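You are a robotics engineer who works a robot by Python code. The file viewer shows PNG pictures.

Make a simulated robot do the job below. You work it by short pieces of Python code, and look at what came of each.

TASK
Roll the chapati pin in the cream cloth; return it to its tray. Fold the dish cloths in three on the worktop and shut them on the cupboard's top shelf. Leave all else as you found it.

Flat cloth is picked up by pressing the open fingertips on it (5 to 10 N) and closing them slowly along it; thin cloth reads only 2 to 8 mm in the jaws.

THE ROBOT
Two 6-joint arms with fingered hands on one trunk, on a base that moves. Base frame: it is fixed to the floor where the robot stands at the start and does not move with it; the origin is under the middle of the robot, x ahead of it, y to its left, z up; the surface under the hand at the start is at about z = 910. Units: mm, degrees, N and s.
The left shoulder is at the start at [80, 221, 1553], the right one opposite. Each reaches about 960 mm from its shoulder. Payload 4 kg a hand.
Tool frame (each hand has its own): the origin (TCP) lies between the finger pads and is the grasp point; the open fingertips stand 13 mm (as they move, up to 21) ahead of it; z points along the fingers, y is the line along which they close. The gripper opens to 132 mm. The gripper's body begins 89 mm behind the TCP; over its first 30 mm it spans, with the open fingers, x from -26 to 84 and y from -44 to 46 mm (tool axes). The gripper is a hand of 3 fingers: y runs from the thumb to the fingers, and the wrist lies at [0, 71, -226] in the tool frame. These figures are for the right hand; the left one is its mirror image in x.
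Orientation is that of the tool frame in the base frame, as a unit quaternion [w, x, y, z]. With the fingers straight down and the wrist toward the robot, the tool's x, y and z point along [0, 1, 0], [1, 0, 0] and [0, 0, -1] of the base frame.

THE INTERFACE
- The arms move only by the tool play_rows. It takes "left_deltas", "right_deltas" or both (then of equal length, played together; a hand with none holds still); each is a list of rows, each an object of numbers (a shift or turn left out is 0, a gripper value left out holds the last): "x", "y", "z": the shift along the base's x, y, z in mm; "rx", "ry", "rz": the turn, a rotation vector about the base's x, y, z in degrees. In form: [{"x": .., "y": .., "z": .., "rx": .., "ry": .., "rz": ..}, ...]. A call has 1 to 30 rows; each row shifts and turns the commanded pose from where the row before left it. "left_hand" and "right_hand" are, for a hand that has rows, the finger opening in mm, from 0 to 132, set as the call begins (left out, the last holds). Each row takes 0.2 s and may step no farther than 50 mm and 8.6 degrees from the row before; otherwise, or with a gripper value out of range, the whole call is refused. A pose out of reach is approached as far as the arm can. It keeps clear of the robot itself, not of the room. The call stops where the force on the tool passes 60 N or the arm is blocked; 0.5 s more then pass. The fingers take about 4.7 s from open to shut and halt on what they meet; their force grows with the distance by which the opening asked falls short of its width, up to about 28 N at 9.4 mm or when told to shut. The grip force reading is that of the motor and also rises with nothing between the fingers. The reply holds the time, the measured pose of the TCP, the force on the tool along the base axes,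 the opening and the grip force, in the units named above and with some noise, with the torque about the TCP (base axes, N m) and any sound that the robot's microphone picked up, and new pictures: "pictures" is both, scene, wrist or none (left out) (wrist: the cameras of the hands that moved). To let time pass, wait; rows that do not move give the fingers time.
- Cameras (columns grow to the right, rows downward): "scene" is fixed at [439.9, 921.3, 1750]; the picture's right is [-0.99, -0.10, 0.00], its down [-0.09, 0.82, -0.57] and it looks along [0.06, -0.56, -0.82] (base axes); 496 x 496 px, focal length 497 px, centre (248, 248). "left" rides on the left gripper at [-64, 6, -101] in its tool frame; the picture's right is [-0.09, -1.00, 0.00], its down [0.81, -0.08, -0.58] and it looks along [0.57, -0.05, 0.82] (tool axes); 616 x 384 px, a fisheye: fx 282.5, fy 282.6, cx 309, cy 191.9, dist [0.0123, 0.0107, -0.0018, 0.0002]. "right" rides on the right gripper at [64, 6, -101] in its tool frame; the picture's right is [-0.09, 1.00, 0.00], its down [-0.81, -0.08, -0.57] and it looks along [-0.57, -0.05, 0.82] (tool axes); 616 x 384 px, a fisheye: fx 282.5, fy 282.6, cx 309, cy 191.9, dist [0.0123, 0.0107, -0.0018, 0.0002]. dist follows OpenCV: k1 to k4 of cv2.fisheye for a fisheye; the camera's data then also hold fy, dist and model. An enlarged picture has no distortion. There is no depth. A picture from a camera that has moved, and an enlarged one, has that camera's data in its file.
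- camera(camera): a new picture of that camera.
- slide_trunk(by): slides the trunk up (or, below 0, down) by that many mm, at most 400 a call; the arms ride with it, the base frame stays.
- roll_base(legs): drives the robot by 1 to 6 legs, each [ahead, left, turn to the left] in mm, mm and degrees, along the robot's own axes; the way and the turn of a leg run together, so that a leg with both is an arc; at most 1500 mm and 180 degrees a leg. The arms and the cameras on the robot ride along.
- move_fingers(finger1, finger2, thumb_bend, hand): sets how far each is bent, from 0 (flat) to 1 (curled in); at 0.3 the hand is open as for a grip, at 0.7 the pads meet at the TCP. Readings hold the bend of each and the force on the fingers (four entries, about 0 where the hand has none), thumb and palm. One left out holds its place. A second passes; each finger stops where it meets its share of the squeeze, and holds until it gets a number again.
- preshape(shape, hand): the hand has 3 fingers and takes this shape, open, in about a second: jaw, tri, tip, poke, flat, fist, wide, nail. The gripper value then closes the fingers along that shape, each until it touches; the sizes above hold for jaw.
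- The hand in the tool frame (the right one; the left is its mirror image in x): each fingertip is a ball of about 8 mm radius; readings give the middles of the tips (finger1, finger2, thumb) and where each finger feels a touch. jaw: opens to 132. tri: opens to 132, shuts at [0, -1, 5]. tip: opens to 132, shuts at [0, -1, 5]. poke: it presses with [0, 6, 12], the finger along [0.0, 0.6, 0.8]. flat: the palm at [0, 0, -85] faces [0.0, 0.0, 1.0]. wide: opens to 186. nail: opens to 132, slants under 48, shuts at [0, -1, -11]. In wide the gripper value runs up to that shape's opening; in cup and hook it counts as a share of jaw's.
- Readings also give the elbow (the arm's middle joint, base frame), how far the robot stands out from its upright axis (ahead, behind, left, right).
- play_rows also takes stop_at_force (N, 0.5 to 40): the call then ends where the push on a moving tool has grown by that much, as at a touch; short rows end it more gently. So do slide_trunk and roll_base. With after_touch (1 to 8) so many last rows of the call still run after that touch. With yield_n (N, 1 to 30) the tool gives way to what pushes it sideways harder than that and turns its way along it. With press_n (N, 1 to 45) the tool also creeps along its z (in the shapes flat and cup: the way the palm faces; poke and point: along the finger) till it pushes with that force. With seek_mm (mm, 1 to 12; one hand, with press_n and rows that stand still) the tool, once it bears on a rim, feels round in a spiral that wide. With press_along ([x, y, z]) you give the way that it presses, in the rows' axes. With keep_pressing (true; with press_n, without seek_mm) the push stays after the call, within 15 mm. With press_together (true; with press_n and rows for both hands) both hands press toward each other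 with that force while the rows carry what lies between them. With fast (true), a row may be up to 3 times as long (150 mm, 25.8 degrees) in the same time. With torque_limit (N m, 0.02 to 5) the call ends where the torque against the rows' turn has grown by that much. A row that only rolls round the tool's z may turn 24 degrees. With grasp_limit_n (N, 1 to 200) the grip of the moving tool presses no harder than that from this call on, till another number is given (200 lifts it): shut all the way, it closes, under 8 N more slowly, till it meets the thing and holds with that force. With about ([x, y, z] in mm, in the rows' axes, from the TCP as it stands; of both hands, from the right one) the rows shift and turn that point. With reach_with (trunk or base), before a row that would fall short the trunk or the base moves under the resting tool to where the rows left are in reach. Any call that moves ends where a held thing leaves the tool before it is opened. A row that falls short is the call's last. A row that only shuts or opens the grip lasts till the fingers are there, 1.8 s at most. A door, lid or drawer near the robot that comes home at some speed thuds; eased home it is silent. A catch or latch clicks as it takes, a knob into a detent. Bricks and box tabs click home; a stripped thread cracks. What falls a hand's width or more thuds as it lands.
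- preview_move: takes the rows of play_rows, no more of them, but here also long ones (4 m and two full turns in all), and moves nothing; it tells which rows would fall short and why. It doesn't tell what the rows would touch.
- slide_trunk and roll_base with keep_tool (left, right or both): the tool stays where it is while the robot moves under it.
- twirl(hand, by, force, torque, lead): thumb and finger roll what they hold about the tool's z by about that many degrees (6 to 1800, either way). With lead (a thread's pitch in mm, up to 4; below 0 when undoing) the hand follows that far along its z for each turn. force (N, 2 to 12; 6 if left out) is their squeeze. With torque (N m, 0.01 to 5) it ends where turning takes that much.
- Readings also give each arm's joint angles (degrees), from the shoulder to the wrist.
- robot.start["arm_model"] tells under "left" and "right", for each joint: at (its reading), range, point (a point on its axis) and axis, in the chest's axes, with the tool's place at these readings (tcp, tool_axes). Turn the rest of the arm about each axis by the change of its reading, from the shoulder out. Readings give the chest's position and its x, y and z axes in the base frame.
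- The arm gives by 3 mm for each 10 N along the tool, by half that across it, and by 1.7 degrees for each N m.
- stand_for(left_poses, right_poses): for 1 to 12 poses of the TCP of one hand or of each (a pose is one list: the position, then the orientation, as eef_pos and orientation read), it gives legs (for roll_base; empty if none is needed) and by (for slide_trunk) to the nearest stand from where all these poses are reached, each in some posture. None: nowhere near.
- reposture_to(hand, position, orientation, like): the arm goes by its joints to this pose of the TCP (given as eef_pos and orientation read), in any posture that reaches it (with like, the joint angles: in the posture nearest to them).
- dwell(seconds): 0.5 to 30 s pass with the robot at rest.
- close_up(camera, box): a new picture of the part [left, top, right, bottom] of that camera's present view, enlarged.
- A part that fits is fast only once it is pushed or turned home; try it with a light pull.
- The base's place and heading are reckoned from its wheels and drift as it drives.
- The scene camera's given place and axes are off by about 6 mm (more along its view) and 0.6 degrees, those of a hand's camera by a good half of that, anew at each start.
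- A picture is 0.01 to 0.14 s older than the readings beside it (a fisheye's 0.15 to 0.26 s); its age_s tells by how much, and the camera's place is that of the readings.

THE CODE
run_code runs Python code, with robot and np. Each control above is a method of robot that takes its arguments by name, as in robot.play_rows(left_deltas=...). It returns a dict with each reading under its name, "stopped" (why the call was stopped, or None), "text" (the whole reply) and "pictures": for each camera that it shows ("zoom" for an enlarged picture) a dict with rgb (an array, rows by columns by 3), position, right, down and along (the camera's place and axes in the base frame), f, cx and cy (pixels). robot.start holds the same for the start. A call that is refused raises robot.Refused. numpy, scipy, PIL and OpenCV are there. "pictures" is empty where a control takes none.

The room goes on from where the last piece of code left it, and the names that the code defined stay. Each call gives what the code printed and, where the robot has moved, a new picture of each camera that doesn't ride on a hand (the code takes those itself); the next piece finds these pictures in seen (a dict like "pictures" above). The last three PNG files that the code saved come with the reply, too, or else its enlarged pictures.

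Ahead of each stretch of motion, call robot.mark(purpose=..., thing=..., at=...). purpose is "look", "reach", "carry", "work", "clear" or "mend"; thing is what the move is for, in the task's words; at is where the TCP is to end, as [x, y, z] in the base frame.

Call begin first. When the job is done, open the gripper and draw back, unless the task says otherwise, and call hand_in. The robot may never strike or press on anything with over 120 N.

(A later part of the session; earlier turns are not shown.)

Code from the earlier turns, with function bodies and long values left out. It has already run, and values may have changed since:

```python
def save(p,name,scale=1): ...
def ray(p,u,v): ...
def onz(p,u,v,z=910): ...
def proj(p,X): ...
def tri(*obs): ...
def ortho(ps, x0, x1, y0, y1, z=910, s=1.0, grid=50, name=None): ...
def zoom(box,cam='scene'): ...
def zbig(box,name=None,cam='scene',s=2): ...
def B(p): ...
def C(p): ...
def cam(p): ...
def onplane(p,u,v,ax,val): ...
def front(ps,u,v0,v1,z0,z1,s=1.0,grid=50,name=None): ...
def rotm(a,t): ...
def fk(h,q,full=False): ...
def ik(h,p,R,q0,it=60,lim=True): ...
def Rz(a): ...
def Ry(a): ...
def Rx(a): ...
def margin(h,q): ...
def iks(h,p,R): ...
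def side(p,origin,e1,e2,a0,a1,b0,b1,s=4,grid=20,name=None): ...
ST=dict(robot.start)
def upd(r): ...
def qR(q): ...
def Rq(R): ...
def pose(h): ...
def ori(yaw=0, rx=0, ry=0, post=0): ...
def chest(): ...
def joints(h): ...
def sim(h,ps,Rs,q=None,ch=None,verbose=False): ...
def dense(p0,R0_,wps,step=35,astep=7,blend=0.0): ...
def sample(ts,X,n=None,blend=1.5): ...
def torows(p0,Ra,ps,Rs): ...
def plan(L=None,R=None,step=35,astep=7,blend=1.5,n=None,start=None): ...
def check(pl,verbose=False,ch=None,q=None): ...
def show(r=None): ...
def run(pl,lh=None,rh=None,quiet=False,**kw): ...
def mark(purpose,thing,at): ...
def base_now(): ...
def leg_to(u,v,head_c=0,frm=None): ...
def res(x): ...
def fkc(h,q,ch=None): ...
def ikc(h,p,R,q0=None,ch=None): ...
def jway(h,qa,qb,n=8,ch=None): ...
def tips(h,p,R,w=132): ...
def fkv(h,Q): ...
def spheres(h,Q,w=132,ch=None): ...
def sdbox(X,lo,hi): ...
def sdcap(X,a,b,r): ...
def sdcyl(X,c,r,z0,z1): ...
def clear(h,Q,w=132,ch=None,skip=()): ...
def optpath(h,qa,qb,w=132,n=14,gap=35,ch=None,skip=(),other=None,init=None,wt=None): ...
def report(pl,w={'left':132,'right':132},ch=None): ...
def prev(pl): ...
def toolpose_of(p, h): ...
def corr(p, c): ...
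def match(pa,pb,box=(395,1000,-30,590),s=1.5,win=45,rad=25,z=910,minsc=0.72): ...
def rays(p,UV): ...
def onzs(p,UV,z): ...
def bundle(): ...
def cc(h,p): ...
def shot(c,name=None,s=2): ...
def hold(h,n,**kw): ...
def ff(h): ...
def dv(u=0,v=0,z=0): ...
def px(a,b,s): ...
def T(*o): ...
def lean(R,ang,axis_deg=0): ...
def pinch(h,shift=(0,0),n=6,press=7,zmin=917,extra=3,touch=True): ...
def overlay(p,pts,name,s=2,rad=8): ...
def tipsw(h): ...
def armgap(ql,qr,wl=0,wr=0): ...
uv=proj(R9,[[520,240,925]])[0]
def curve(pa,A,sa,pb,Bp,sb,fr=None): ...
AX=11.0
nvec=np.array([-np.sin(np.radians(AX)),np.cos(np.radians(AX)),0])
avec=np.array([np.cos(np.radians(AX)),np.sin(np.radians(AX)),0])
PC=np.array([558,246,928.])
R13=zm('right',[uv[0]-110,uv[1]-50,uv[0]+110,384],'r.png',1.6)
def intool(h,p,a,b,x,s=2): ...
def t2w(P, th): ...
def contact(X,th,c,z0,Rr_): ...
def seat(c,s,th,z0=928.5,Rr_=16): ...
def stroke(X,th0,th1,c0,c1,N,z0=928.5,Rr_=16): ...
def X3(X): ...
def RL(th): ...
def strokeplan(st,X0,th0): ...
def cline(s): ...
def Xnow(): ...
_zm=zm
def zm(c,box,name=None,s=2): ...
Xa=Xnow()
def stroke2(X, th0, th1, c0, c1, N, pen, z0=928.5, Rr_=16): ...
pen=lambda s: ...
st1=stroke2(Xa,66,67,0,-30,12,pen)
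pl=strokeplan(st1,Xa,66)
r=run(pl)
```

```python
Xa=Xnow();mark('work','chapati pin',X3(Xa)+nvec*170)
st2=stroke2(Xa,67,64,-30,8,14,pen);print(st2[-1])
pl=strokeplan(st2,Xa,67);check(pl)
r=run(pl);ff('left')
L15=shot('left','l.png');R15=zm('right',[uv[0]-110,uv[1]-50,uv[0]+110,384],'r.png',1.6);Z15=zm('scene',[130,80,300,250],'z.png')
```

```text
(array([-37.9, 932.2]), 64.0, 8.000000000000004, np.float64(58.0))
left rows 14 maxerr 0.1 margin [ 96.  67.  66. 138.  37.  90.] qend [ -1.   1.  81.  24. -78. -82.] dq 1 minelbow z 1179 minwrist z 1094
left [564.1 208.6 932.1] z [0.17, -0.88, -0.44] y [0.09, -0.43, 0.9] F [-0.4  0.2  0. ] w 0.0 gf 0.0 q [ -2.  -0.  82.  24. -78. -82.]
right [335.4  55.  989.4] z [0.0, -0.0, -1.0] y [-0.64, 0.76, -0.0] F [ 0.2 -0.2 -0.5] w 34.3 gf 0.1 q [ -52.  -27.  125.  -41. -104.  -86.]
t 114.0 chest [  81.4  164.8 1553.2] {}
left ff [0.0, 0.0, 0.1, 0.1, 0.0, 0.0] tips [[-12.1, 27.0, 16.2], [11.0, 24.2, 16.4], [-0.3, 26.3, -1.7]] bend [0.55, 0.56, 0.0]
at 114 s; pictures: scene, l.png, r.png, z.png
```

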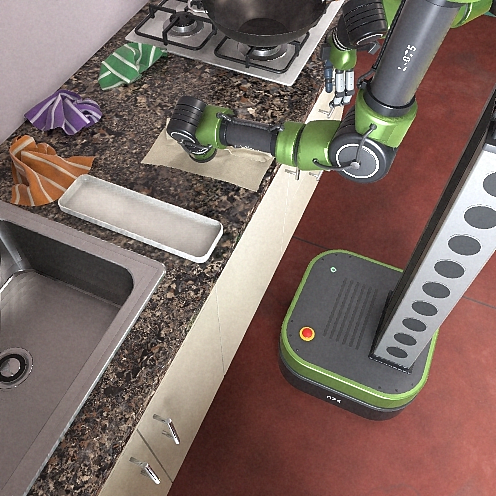

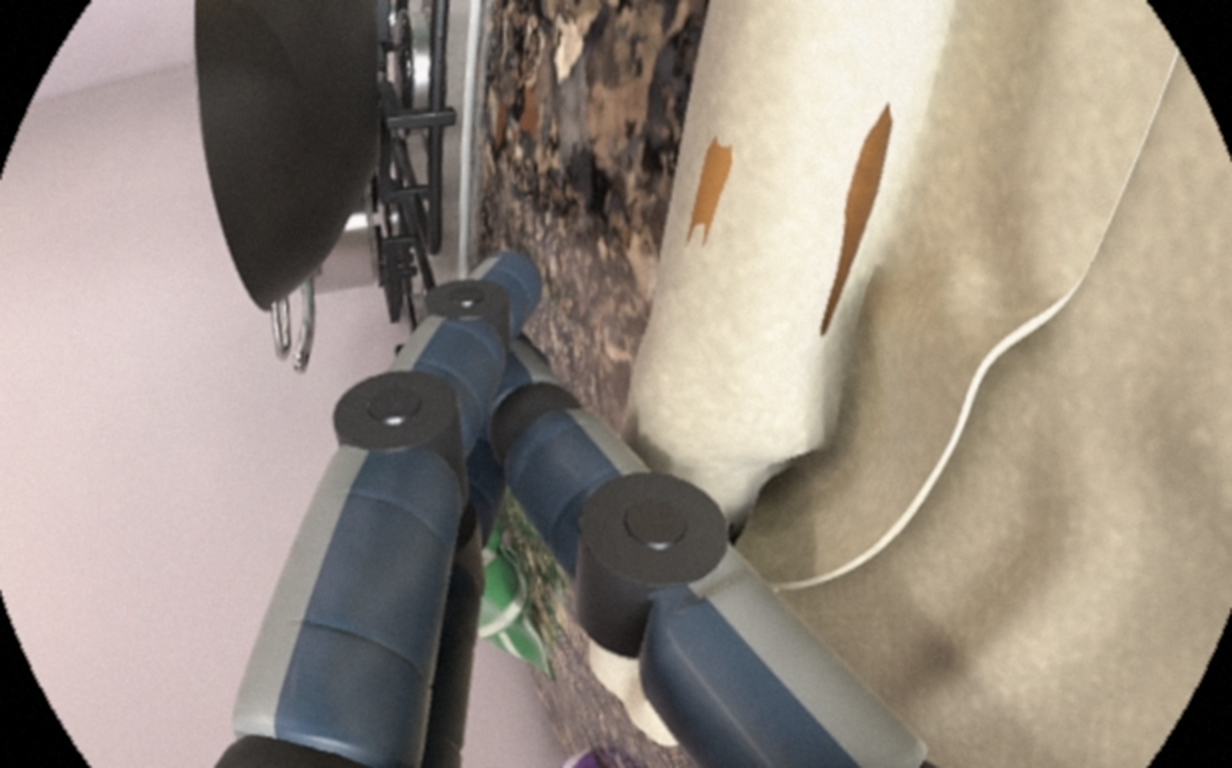

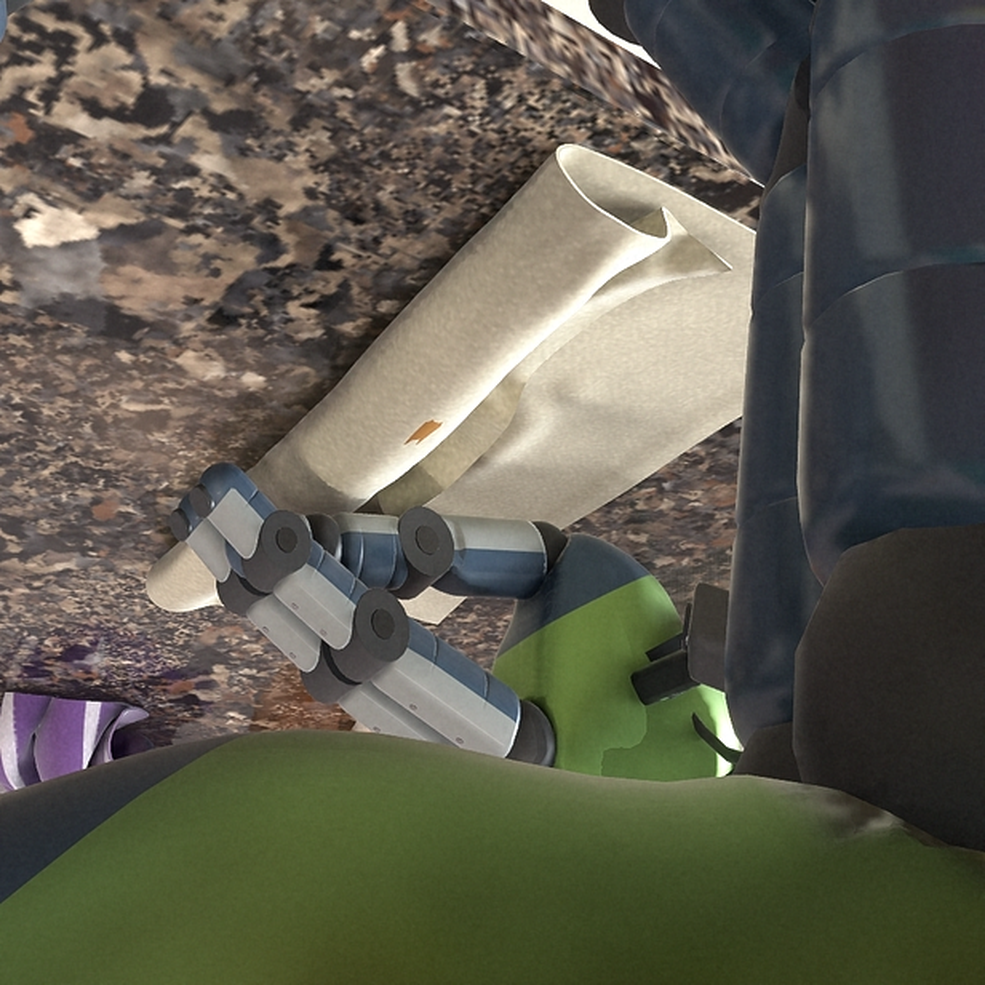

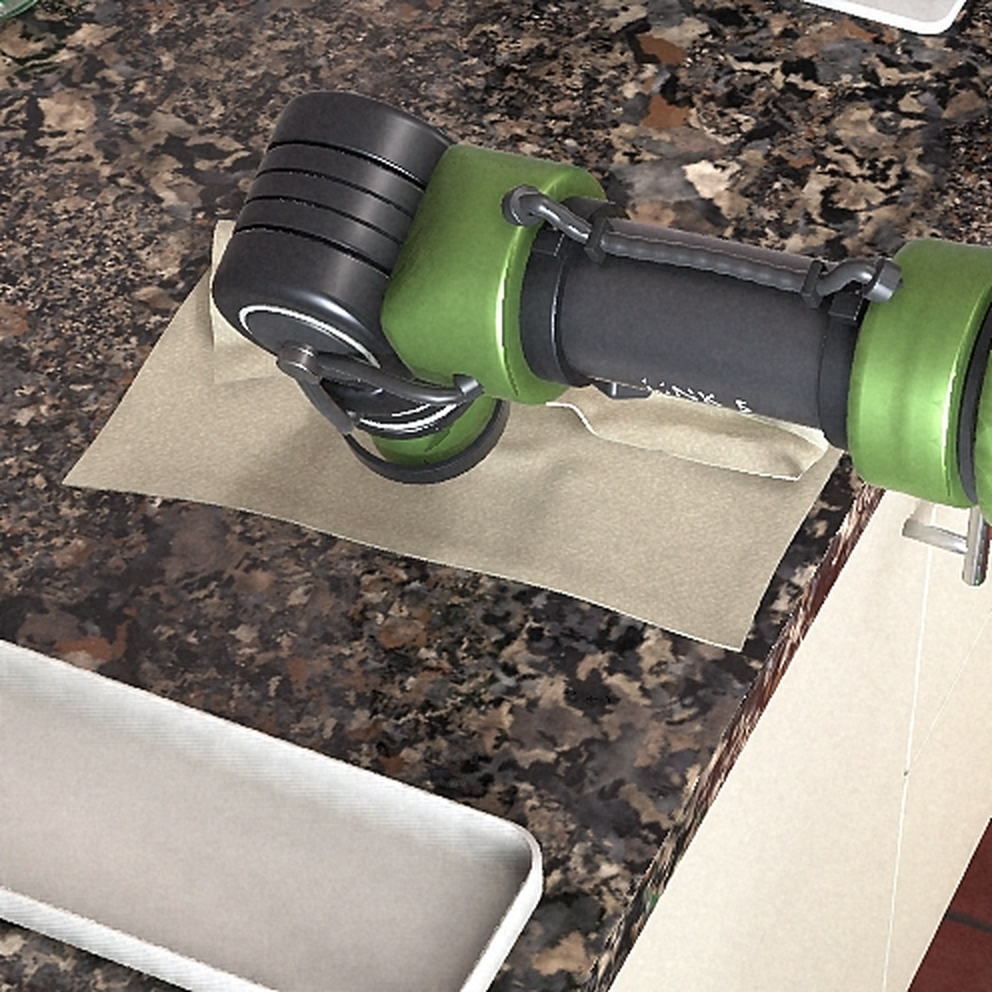

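```python
def cylpos(p,a,b,s,side,R_=16,zc=928.5):
    # offset along nvec of a cylinder (axis avec) tangent to this ray; side=+1 if the cylinder lies on the +n side of the ray
    o,d=ray(p,*px(a,b,s));o2=np.array([(o-PC)@nvec,o[2]]);d2=np.array([d@nvec,d[2]]);L=np.linalg.norm(d2);d2/=L
    t=(zc-o2[1])/d2[1];n0=o2[0]+t*d2[0]
    c=n0+side*R_/abs(d2[1]);tt=((np.array([c,zc])-o2)@d2)/L
    return round(c,1),round(float((o+d*tt-PC)@avec))
print([cylpos(L15,a,b,2,1) for a,b in[(705,10),(680,130),(655,290),(628,410)]])
print([cylpos(R15,a,b,1.6,1) for a,b in[(540,175),(450,265),(360,360),(290,435),(160,565)]])
print('before',[cylpos(R13,a,b,1.6,1) for a,b in[(590,190),(480,295),(400,378),(300,462),(200,565)]])
print('patch',T((L15,710,190,2),(R15,423,432,1.6)),'hem edge',onz(L15,*px(1130,180,2),915))
print('tail',[(onz(Z15,*px(a,b,2),914)-PC)@np.stack([avec,nvec],1) for a,b in[(64,485),(400,555),(741,651)]])
print(Xnow())
```

```text
[(np.float64(-0.7), -73), (np.float64(-2.6), -57), (np.float64(-3.3), -35), (np.float64(-6.3), -12)]
[(np.float64(-15.2), -144), (np.float64(-17.9), -100), (np.float64(-19.9), -44), (np.float64(-21.4), 9), (np.float64(-28.0), 127)]
before [(np.float64(0.5), -144), (np.float64(-2.5), -89), (np.float64(-3.2), -38), (np.float64(-10.4), 26), (np.float64(-12.9), 121)]
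patch (array([513.4, 224.5, 937. ]), array([2.1, 2.1])) hem edge [485.7 264.2 915. ]
tail [array([141.6,  97.8]), array([  3., 103.]), array([-135.4,  120.2])]
[-37.8 932.1]
at 114 s; pictures: none, as the robot has not moved
```

```python
pl=plan(L=[(pose('left')[0]+[0,0,-8],RL(60),2.5)],blend=1,astep=1.5);r=run(pl);ff('left')
L15=shot('left','l.png');R15=zm('right',[uv[0]-110,uv[1]-50,uv[0]+110,384],'r.png',1.6)
print(intool('left',L15,882,492,-10))
```

```text
left [564.8 208.9 925.7] z [0.16, -0.85, -0.5] y [0.09, -0.49, 0.86] F [0.  0.5 2.6] w 0.0 gf 0.1 q [ -3.   0.  83.  20. -79. -79.]
right [335.3  55.  989.3] z [0.0, -0.0, -1.0] y [-0.64, 0.76, -0.0] F [ 0.1 -0.1 -0.4] w 34.3 gf 0.0 q [ -52.  -27.  125.  -41. -104.  -86.]
t 115.6 chest [  81.4  164.7 1553.2] {}
left ff [0.0, 0.1, 0.0, 0.0, 0.9, 0.0] tips [[-12.3, 27.7, 16.0], [11.7, 25.1, 15.7], [0.0, 26.8, -2.0]] bend [0.54, 0.56, 0.0]
[-10.  -41.2 -41.6]
at 116 s; pictures: scene, l.png, r.png
```

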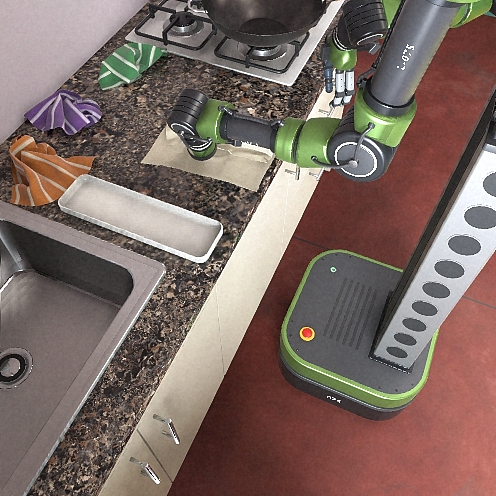

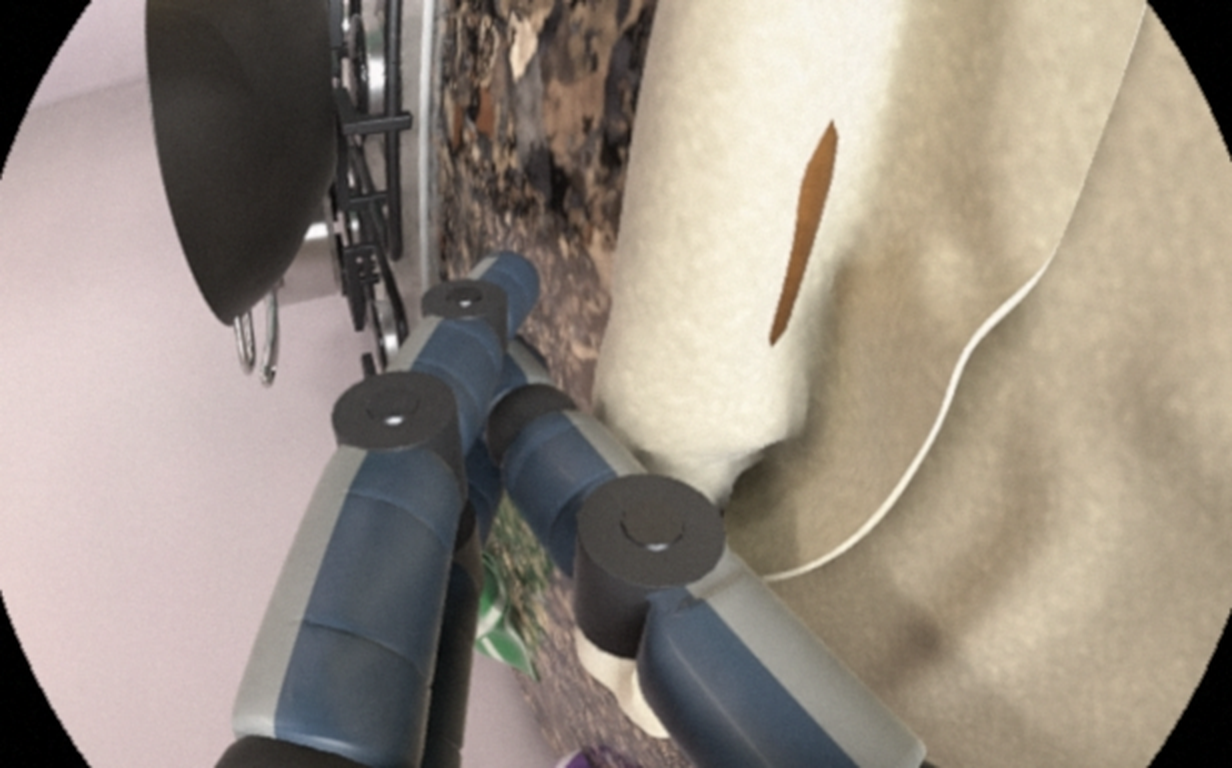

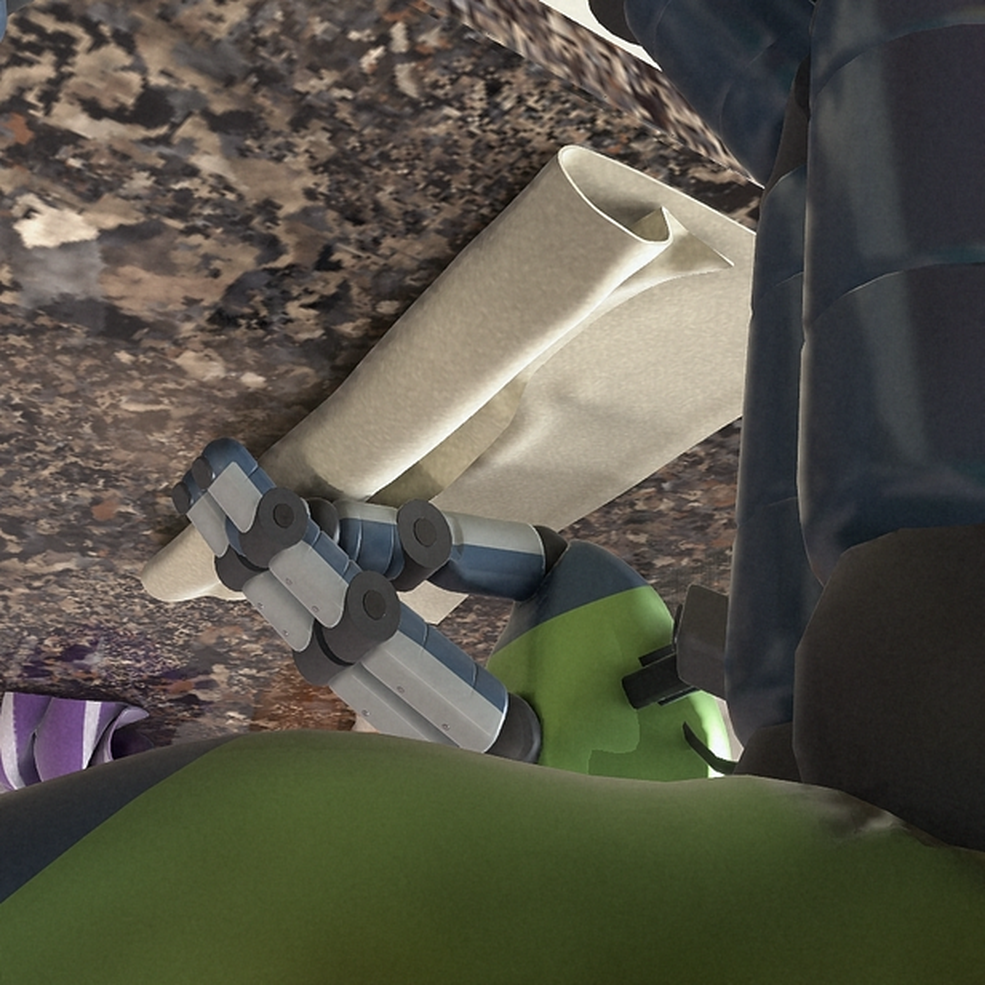

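```python
def rollrows(dist,n,dth=0,dz=0):
    w=np.array([0.5]+[1]*(n-2)+[0.5]);w/=w.sum();rows=[]
    for a in w:
        d=B(nvec*dist*a+[0,0,dz*a]);rv=B(-avec*dth*a)
        rows.append(dict(zip(['x','y','z','rx','ry','rz'],[float(x) for x in np.r_[d,rv]])))
    return rows
mark('work','chapati pin',pose('left')[0]+nvec*58)
r=upd(robot.play_rows(left_deltas=rollrows(58,14),press_n=4,press_along=[0,0,-1]));show(r);ff('left')
L15=shot('left','l.png');R15=zm('right',[uv[0]-110,uv[1]-50,uv[0]+110,384],'r.png',1.6);Z15=zm('scene',[130,80,300,250],'z.png')
```

```text
left [553.3 264.2 923.2] z [0.17, -0.85, -0.5] y [0.09, -0.49, 0.87] F [ 0.3 -1.4  7. ] w 0.0 gf 0.2 q [  6.  -1.  84.  20. -81. -88.]
right [335.   54.8 989.4] z [0.0, -0.0, -1.0] y [-0.64, 0.76, -0.0] F [-0.3  0.1 -0.3] w 34.3 gf 0.0 q [ -52.  -27.  125.  -41. -104.  -86.]
t 119.1 chest [  80.8  164.3 1553.3] {}
left ff [0.0, 0.0, 0.0, 0.0, 0.0, 0.0] tips [[-12.3, 27.7, 16.0], [12.5, 24.2, 16.2], [0.0, 26.8, -2.0]] bend [0.54, 0.55, 0.0]
at 121 s; pictures: scene, l.png, r.png, z.png
```

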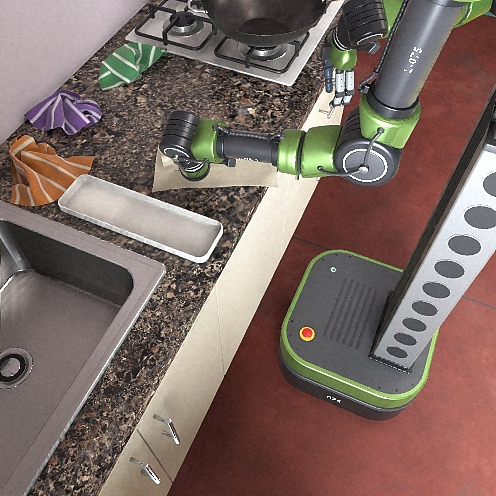

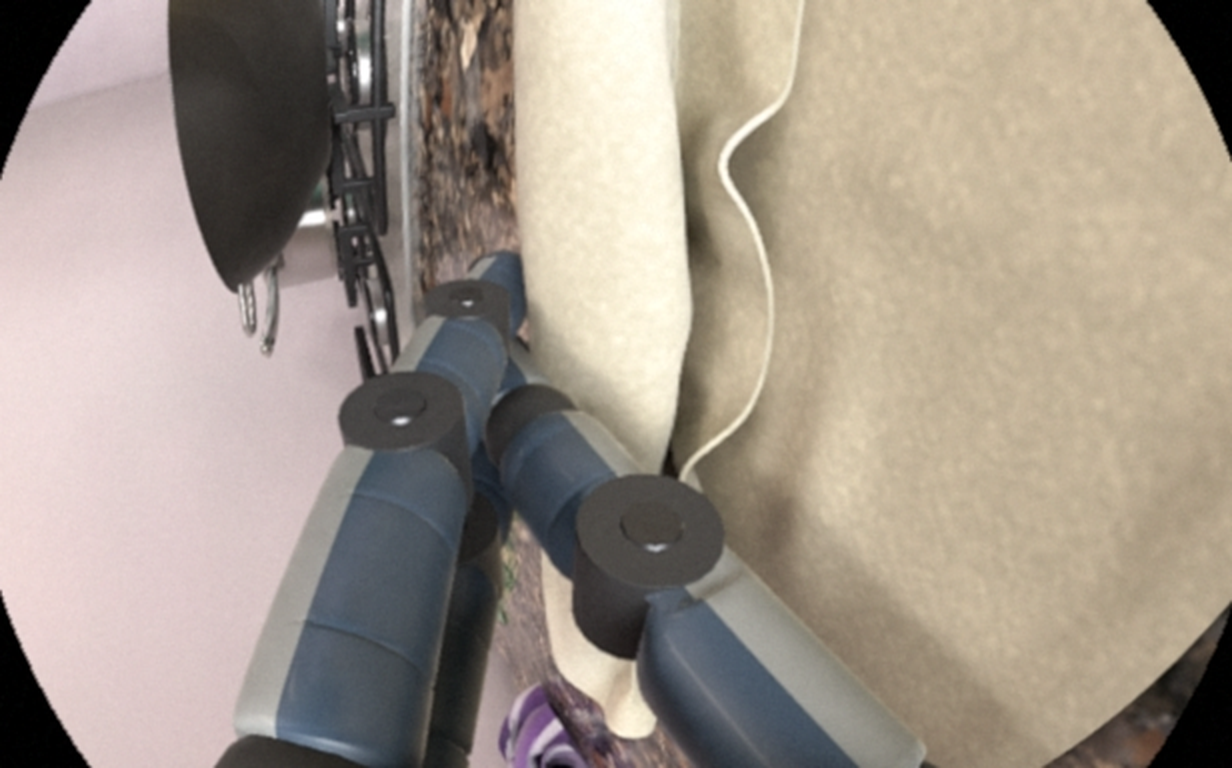

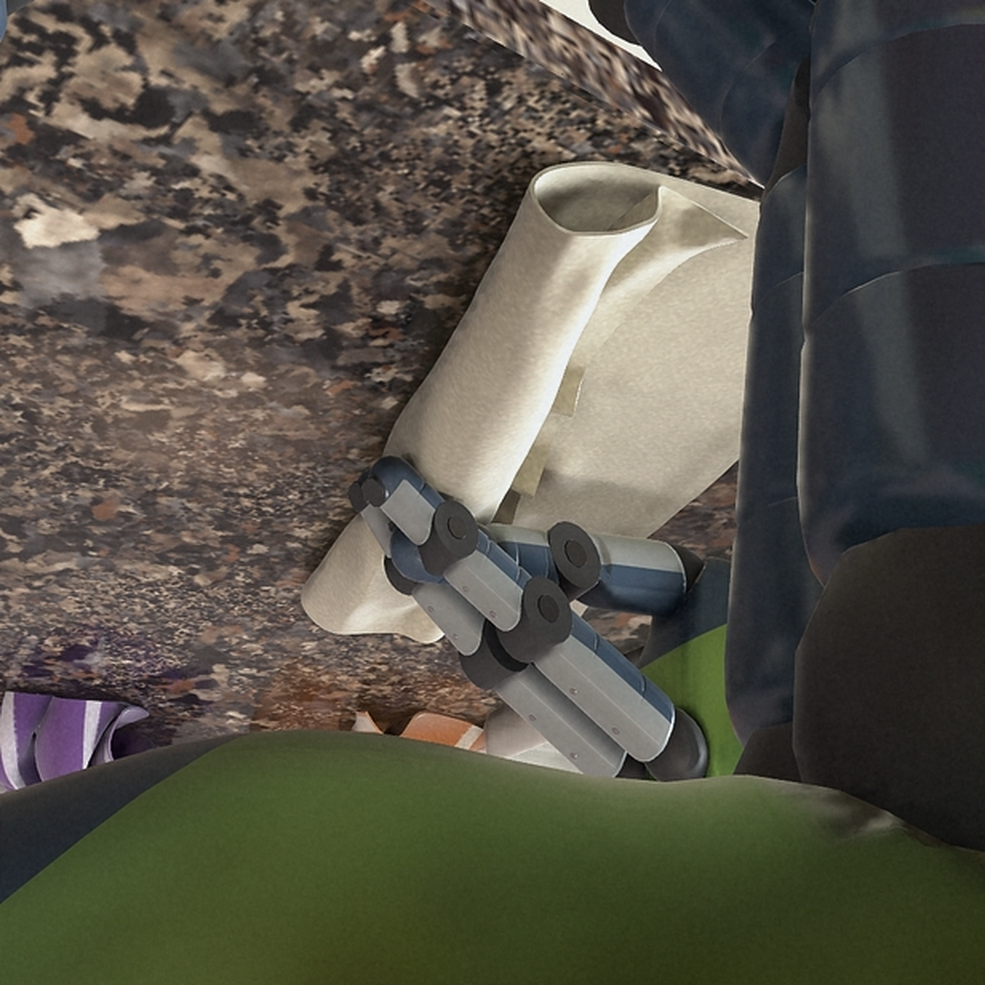

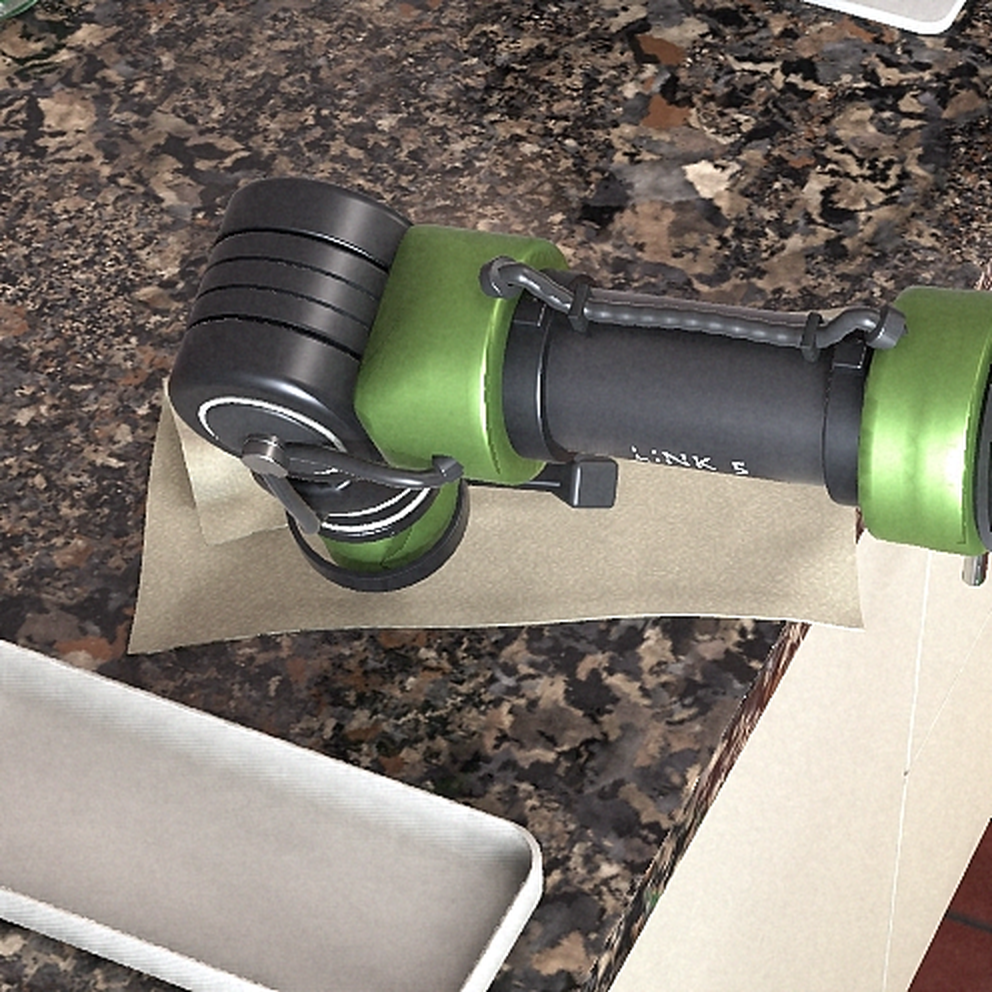

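```python
print('tail',[onz(Z15,*px(a,b,2),914) for a,b in[(129,655),(500,622),(865,629)]])
for pos in([560,280],[600,330],[620,370],[560,370]):
    for ax in(25,10,0,-15,-30):
        q=ikc('left',pos+[945],lean(ori(-90+ax),40,ax),[0,0,85,0,-90,-80])[0];lo=40
        for th in range(35,-75,-5):
            Rk=lean(ori(-90+ax),th,ax);p=np.array(pos+[928.5])-Rk[:,2]*23
            q2,e=ikc('left',p,Rk,q)
            if e>1 or margin('left',q2).min()<2: break
            q=q2;lo=th
        print(pos,ax,'lowest lean',lo,np.round(q),min(int(v.min()) for k,v in clear('left',q,16).items() if k in('wok','wokl')))
```

```text
tail [array([610.5, 434.9, 914. ]), array([491.1, 362.6, 914. ]), array([363.8, 308.6, 914. ])]
[560, 280] 25 lowest lean 15 [ -15.    6.   91.  -20. -112.  -55.] 222
[560, 280] 10 lowest lean 5 [ -20.    9.   86.  -32. -111.  -67.] 180
[560, 280] 0 lowest lean -10 [ -28.   12.   78.  -46. -112.  -71.] 114
[560, 280] -15 lowest lean -40 [ -42.   18.   56.  -71. -112.  -67.] 7
[560, 280] -30 lowest lean -60 [ -49.   20.   37.  -88. -111.  -57.] 32
[600, 330] 25 lowest lean 5 [ -12.   15.   79.  -30. -113.  -60.] 228
[600, 330] 10 lowest lean -15 [ -22.   20.   65.  -49. -112.  -67.] 136
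[600, 330] 0 lowest lean -40 [ -31.   31.   35.  -66. -113.  -58.] 31
[600, 330] -15 lowest lean -55 [ -38.   36.   11.  -78. -109.  -46.] 16
[600, 330] -30 lowest lean -65 [ -41.   26.   21.  -93. -108.  -48.] 52
[620, 370] 25 lowest lean 0 [  -9.   19.   71.  -35. -111.  -63.] 247
[620, 370] 10 lowest lean -35 [ -23.   35.   30.  -61. -112.  -55.] 96
[620, 370] 0 lowest lean -40 [ -26.   30.   36.  -69. -109.  -60.] 72
[620, 370] -15 lowest lean -55 [ -32.   30.   23.  -84. -106.  -53.] 51
[620, 370] -30 lowest lean -65 [ -35.   22.   28.  -98. -103.  -51.] 81
[560, 370] 25 lowest lean 5 [  -8.    7.   88.  -31. -113.  -65.] 264
[560, 370] 10 lowest lean -15 [ -19.   11.   78.  -51. -113.  -72.] 172
[560, 370] 0 lowest lean -35 [ -28.   15.   63.  -68. -113.  -70.] 89
[560, 370] -15 lowest lean -55 [ -37.   15.   48.  -85. -111.  -63.] 65
[560, 370] -30 lowest lean -70 [ -41.   14.   35.  -99. -111.  -53.] 108
at 121 s; pictures: none, as the robot has not moved
```

```python
mark('reach','chapati pin',[532,283,1005])
p=pose('left')[0]
pl=plan(L=[(p+[0,0,35],None,14),([528,285,1010],lean(ori(-90+25),32,25),20)]);check(pl);prev(pl)
r=run(pl)
r=upd(robot.preshape(shape='jaw',hand='left'));ff('left')
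L16=shot('left','l.png');R16=zm('right',[uv[0]-90,uv[1]-50,uv[0]+130,384],'r.png',1.6);Z16=zm('scene',[135,85,295,245],'z.png')
```

```text
left rows 9 maxerr 0.0 margin [ 99.  61.  36. 144.   4.  84.] qend [  -8.   -4.  111.   -7. -111.  -60.] dq 6 minelbow z 1177 minwrist z 1101
every row is in reach
left [ 527.6  286.  1007. ] z [0.22, -0.48, -0.85] y [0.36, -0.77, 0.52] F [0.6 1.3 0.5] w 0.0 gf 0.1 q [  -8.   -4.  111.   -7. -111.  -60.]
right [335.4  55.  989.5] z [0.0, -0.0, -1.0] y [-0.64, 0.76, -0.0] F [-0.1 -0.  -0.3] w 34.3 gf 0.0 q [ -52.  -27.  126.  -41. -104.  -86.]
t 123.9 chest [  81.5  164.7 1553.2] {}
left ff [0.0, 0.0, 0.0, 0.0, 0.1, 0.0] tips [[-11.5, 65.2, 10.7], [12.1, 67.0, 7.4], [0.0, -71.7, 5.6]] bend [0.33, 0.33, 0.3]
at 125 s; pictures: scene, l.png, r.png, z.png
```

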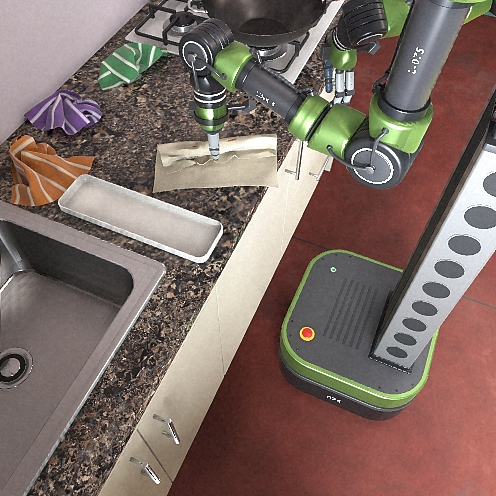

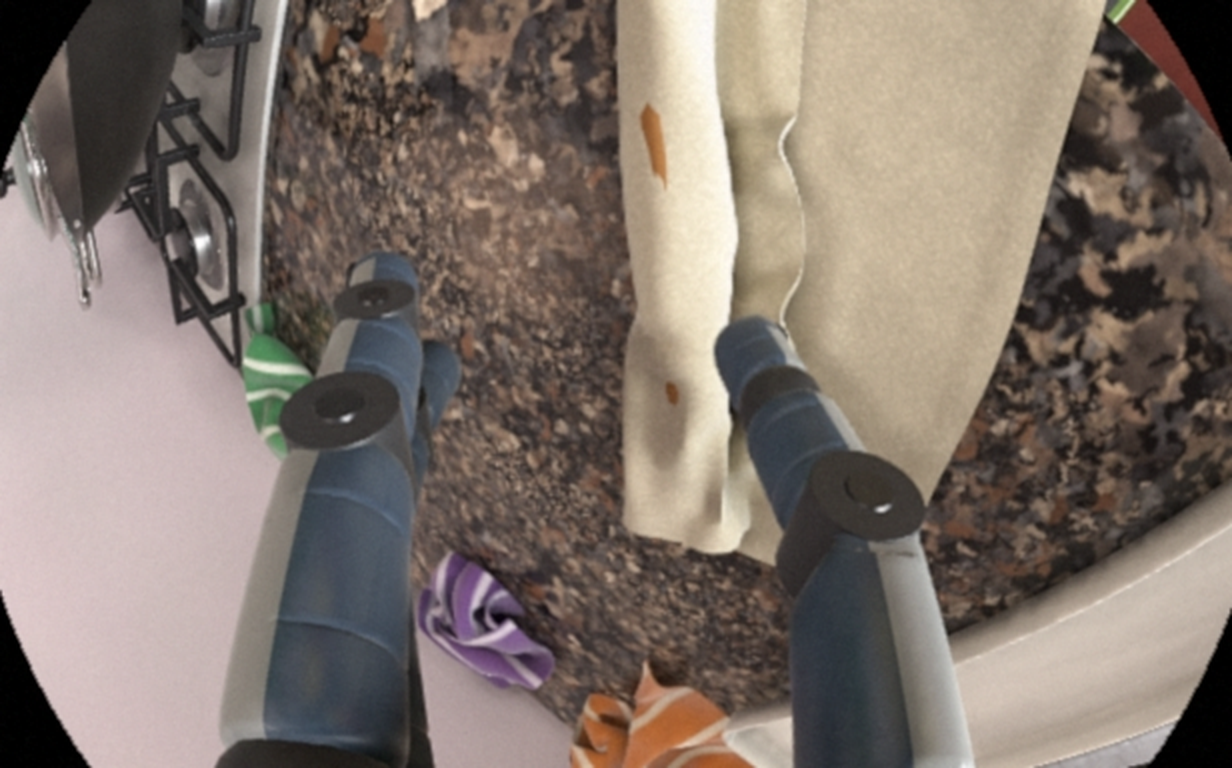

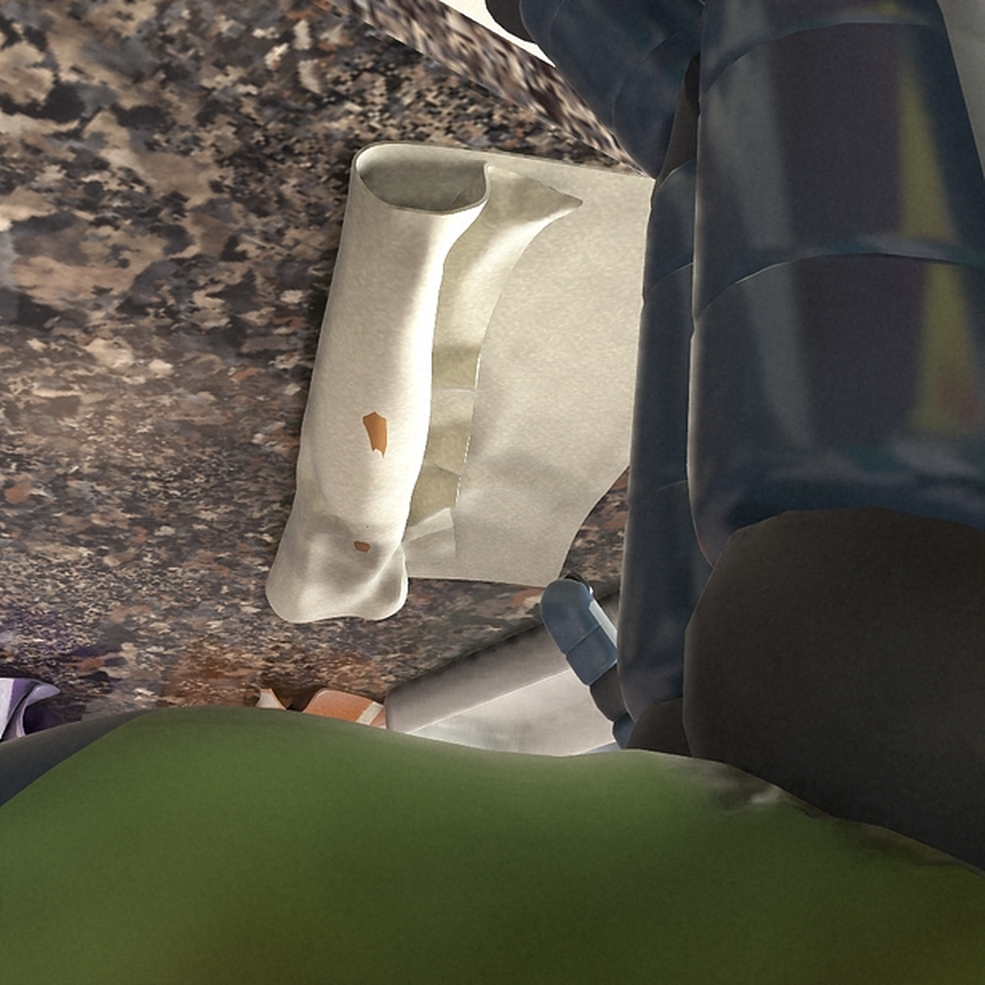

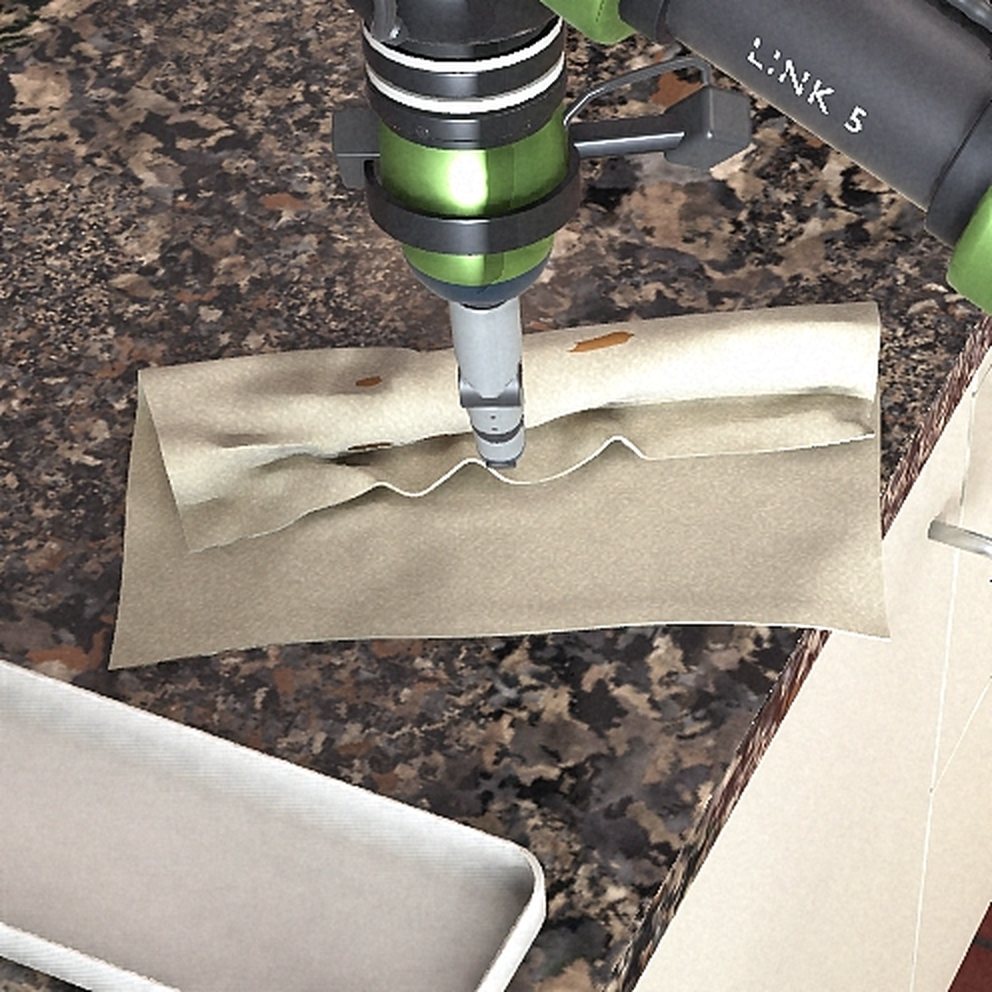

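```python
pa=T((L16,655,145,2),(Z16,600,342,2),(R16,375,432,1.6));pb=T((L16,672,392,2),(Z16,369,382,2),(R16,362,547,1.6));print(pa,pb)
d=pb[0]-pa[0];print(np.degrees(np.arctan2(d[1],d[0])),(pa[0]+pb[0])/2)
def setaxis(ax,pc):
    global AX,nvec,avec,PC
    AX=ax;nvec=np.array([-np.sin(np.radians(AX)),np.cos(np.radians(AX)),0]);avec=np.array([np.cos(np.radians(AX)),np.sin(np.radians(AX)),0]);PC=np.array(pc,float)
setaxis(28,list((pa[0]+pb[0])[:2]/2)+[928.5])
print('L rear',[cylpos(L16,a,b,2,1) for a,b in[(616,10),(620,130),(633,290),(625,410)]])
print('L front',[cylpos(L16,a,b,2,-1) for a,b in[(717,10),(722,130),(737,240),(728,310)]])
print('R rear',[cylpos(R16,a,b,1.6,1) for a,b in[(340,250),(315,360),(300,450),(290,520)]])
print('R front',[cylpos(R16,a,b,1.6,-1) for a,b in[(440,270),(432,400),(415,490)]])
print('Z rear',[cylpos(Z16,a,b,2,1) for a,b in[(700,315),(600,322),(420,350),(300,350)]])
print('tail',[((onz(Z16,*px(a,b,2),914)-PC)@np.stack([avec,nvec],1)) for a,b in[(109,669),(500,634),(890,638)]])
print('hem',[((onz(Z16,*px(a,b,2),915)-PC)@np.stack([avec,nvec],1)) for a,b in[(190,552),(410,495),(530,483),(700,457),(872,437)]])
```

```text
(array([509.1, 240.9, 940.2]), array([1.3, 0.8, 1. ])) (array([577.8, 293.6, 939.4]), array([1. , 0.3, 1.1]))
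37.48730998967544 [543.4 267.2 939.8]
L rear [(np.float64(-10.3), -84), (np.float64(-6.6), -45), (np.float64(1.8), 9), (np.float64(1.9), 61)]
L front [(np.float64(-11.6), -86), (np.float64(-6.3), -48), (np.float64(3.2), -13), (np.float64(3.7), 12)]
R rear [(np.float64(-16.1), -110), (np.float64(-12.4), -50), (np.float64(-6.7), 11), (np.float64(-0.7), 69)]
R front [(np.float64(-21.4), -124), (np.float64(-6.3), -58), (np.float64(3.1), 0)]
Z rear [(np.float64(-8.9), -81), (np.float64(-7.5), -44), (np.float64(3.4), 23), (np.float64(0.7), 68)]
tail [array([136.8, 118.6]), array([ -1.3, 110.8]), array([-139.9,  121.3])]
hem [array([109.6,  65.1]), array([29.6, 41.6]), array([-14.7,  38.2]), array([-78.3,  28.8]), array([-143.3,   22.4])]
at 125 s; pictures: none, as the robot has not moved
```

```python
def gpose(cen,ax,th,dz=20):
    Rk=lean(ori(-90+ax),th,ax);return np.array(cen,float)-Rk[:,2]*dz,Rk
for pos in([540,270],[540,300],[500,290],[580,270]):
    for ax in(-20,-30,-40,-50,-60):
        cen=pos+[928.5];q0=ikc('left',*gpose(cen,ax,10),[-20,10,85,-25,-90,-90])[0];res=[]
        for sg in(-1,1):
            q=q0;last=10;cl=999;ag=999
            for th in range(10,sg*70,sg*5):
                q2,e=ikc('left',*gpose(cen,ax,th),q)
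                c_=min(int(v[:,3:].min()) for k,v in clear('left',q2,26).items());a_=armgap(q2,joints('right'),26,34)[0]
                if e>1 or margin('left',q2).min()<2 or c_<15: break
                q=q2;last=th;cl=min(cl,c_);ag=min(ag,a_)
            res.append((last,cl,ag))
        print(pos,ax,res)
```

```text
[540, 270] -20 [(-40, 20, 15), (50, 21, 100)]
[540, 270] -30 [(-45, 16, -6), (50, 21, 101)]
[540, 270] -40 [(-45, 16, -23), (50, 21, 101)]
[540, 270] -50 [(-45, 16, -21), (50, 21, 102)]
[540, 270] -60 [(-45, 16, -8), (50, 21, 104)]
[540, 300] -20 [(-45, 16, 26), (50, 21, 114)]
[540, 300] -30 [(-45, 16, 3), (50, 21, 115)]
[540, 300] -40 [(-45, 16, -6), (50, 21, 116)]
[540, 300] -50 [(-45, 16, 2), (50, 21, 118)]
[540, 300] -60 [(-45, 16, 18), (50, 21, 117)]
[500, 290] -20 [(-35, 28, -5), (50, 21, 103)]
[500, 290] -30 [(-45, 16, -30), (50, 21, 104)]
[500, 290] -40 [(-45, 16, -32), (50, 21, 105)]
[500, 290] -50 [(-45, 16, -25), (50, 21, 107)]
[500, 290] -60 [(-45, 16, 2), (50, 21, 109)]
[580, 270] -20 [(-35, 17, 25), (50, 21, 100)]
[580, 270] -30 [(-45, 16, 21), (50, 21, 101)]
[580, 270] -40 [(-45, 16, 6), (50, 21, 102)]
[580, 270] -50 [(-45, 16, 0), (50, 21, 103)]
[580, 270] -60 [(-45, 16, 10), (50, 21, 102)]
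at 125 s; pictures: none, as the robot has not moved
```

```python
cen=np.array([543.5,267.5,928.5])
pg,Rg=gpose(cen,35,28,13.5)
mark('reach','chapati pin',pg)
pl=plan(L=[(pg+[0,0,75],Rg,10)],blend=1,n=8);check(pl);prev(pl)
r=run(pl,lh=43,quiet=True)
r=hold('left',7,left_hand=43) if ST['left_grip_width']>60 else r
print(ST['left_grip_width'])
pl=plan(L=[(pg-Rg[:,2]*25+[0,0,5],Rg,16),(pg+[0,0,1],Rg,7)]);check(pl)
r=run(pl);print(tipsw('left'))
L17=shot('left','l.png');R17=zm('right',[uv[0]-90,uv[1]-50,uv[0]+130,384],'r.png',1.6)
```

```text
left rows 8 maxerr 8.3 margin [ 95.  62.  37. 155.   0. 112.] qend [ -12.   -1.  109.   -9. -115.  -47.] dq 3 minelbow z 1177 minwrist z 1237
left hand would fall short: row 7 (row 7: joint 5 at its end (1 is at the shoulder); short by 3.0 mm and 1.0 degrees; no clear posture reaches the last pose from here; it does with the base -71.0 mm ahead and 71.0 to the left; it does with the tool turned by [4.0, -13.0, 7.0] degrees about the base axes; with reach_with the robot looks for a place from which the rows are in reach)
42.2
left rows 9 maxerr 0.1 margin [ 95.  63.  38. 155.   0. 124.] qend [ -12.   -2.   98.   -8. -104.  -45.] dq 2 minelbow z 1177 minwrist z 1174
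left [539.6 272.9 941.7] z [0.27, -0.38, -0.88] y [0.5, -0.72, 0.47] F [0.6 1.5 1.4] w 42.8 gf 0.1 q [ -13.   -3.   99.   -8. -104.  -44.]
right [335.4  54.9 989.4] z [0.0, -0.0, -1.0] y [-0.64, 0.76, -0.0] F [-0.1  0.1 -0.2] w 34.3 gf 0.1 q [ -52.  -27.  125.  -41. -104.  -86.]
t 129.0 chest [  81.4  164.6 1553.2] {}
[[547.4 241.5 950.5]
 [566.3 256.  951.4]
 [525.7 293.3 923.6]]
at 129 s; pictures: scene, l.png, r.png
```

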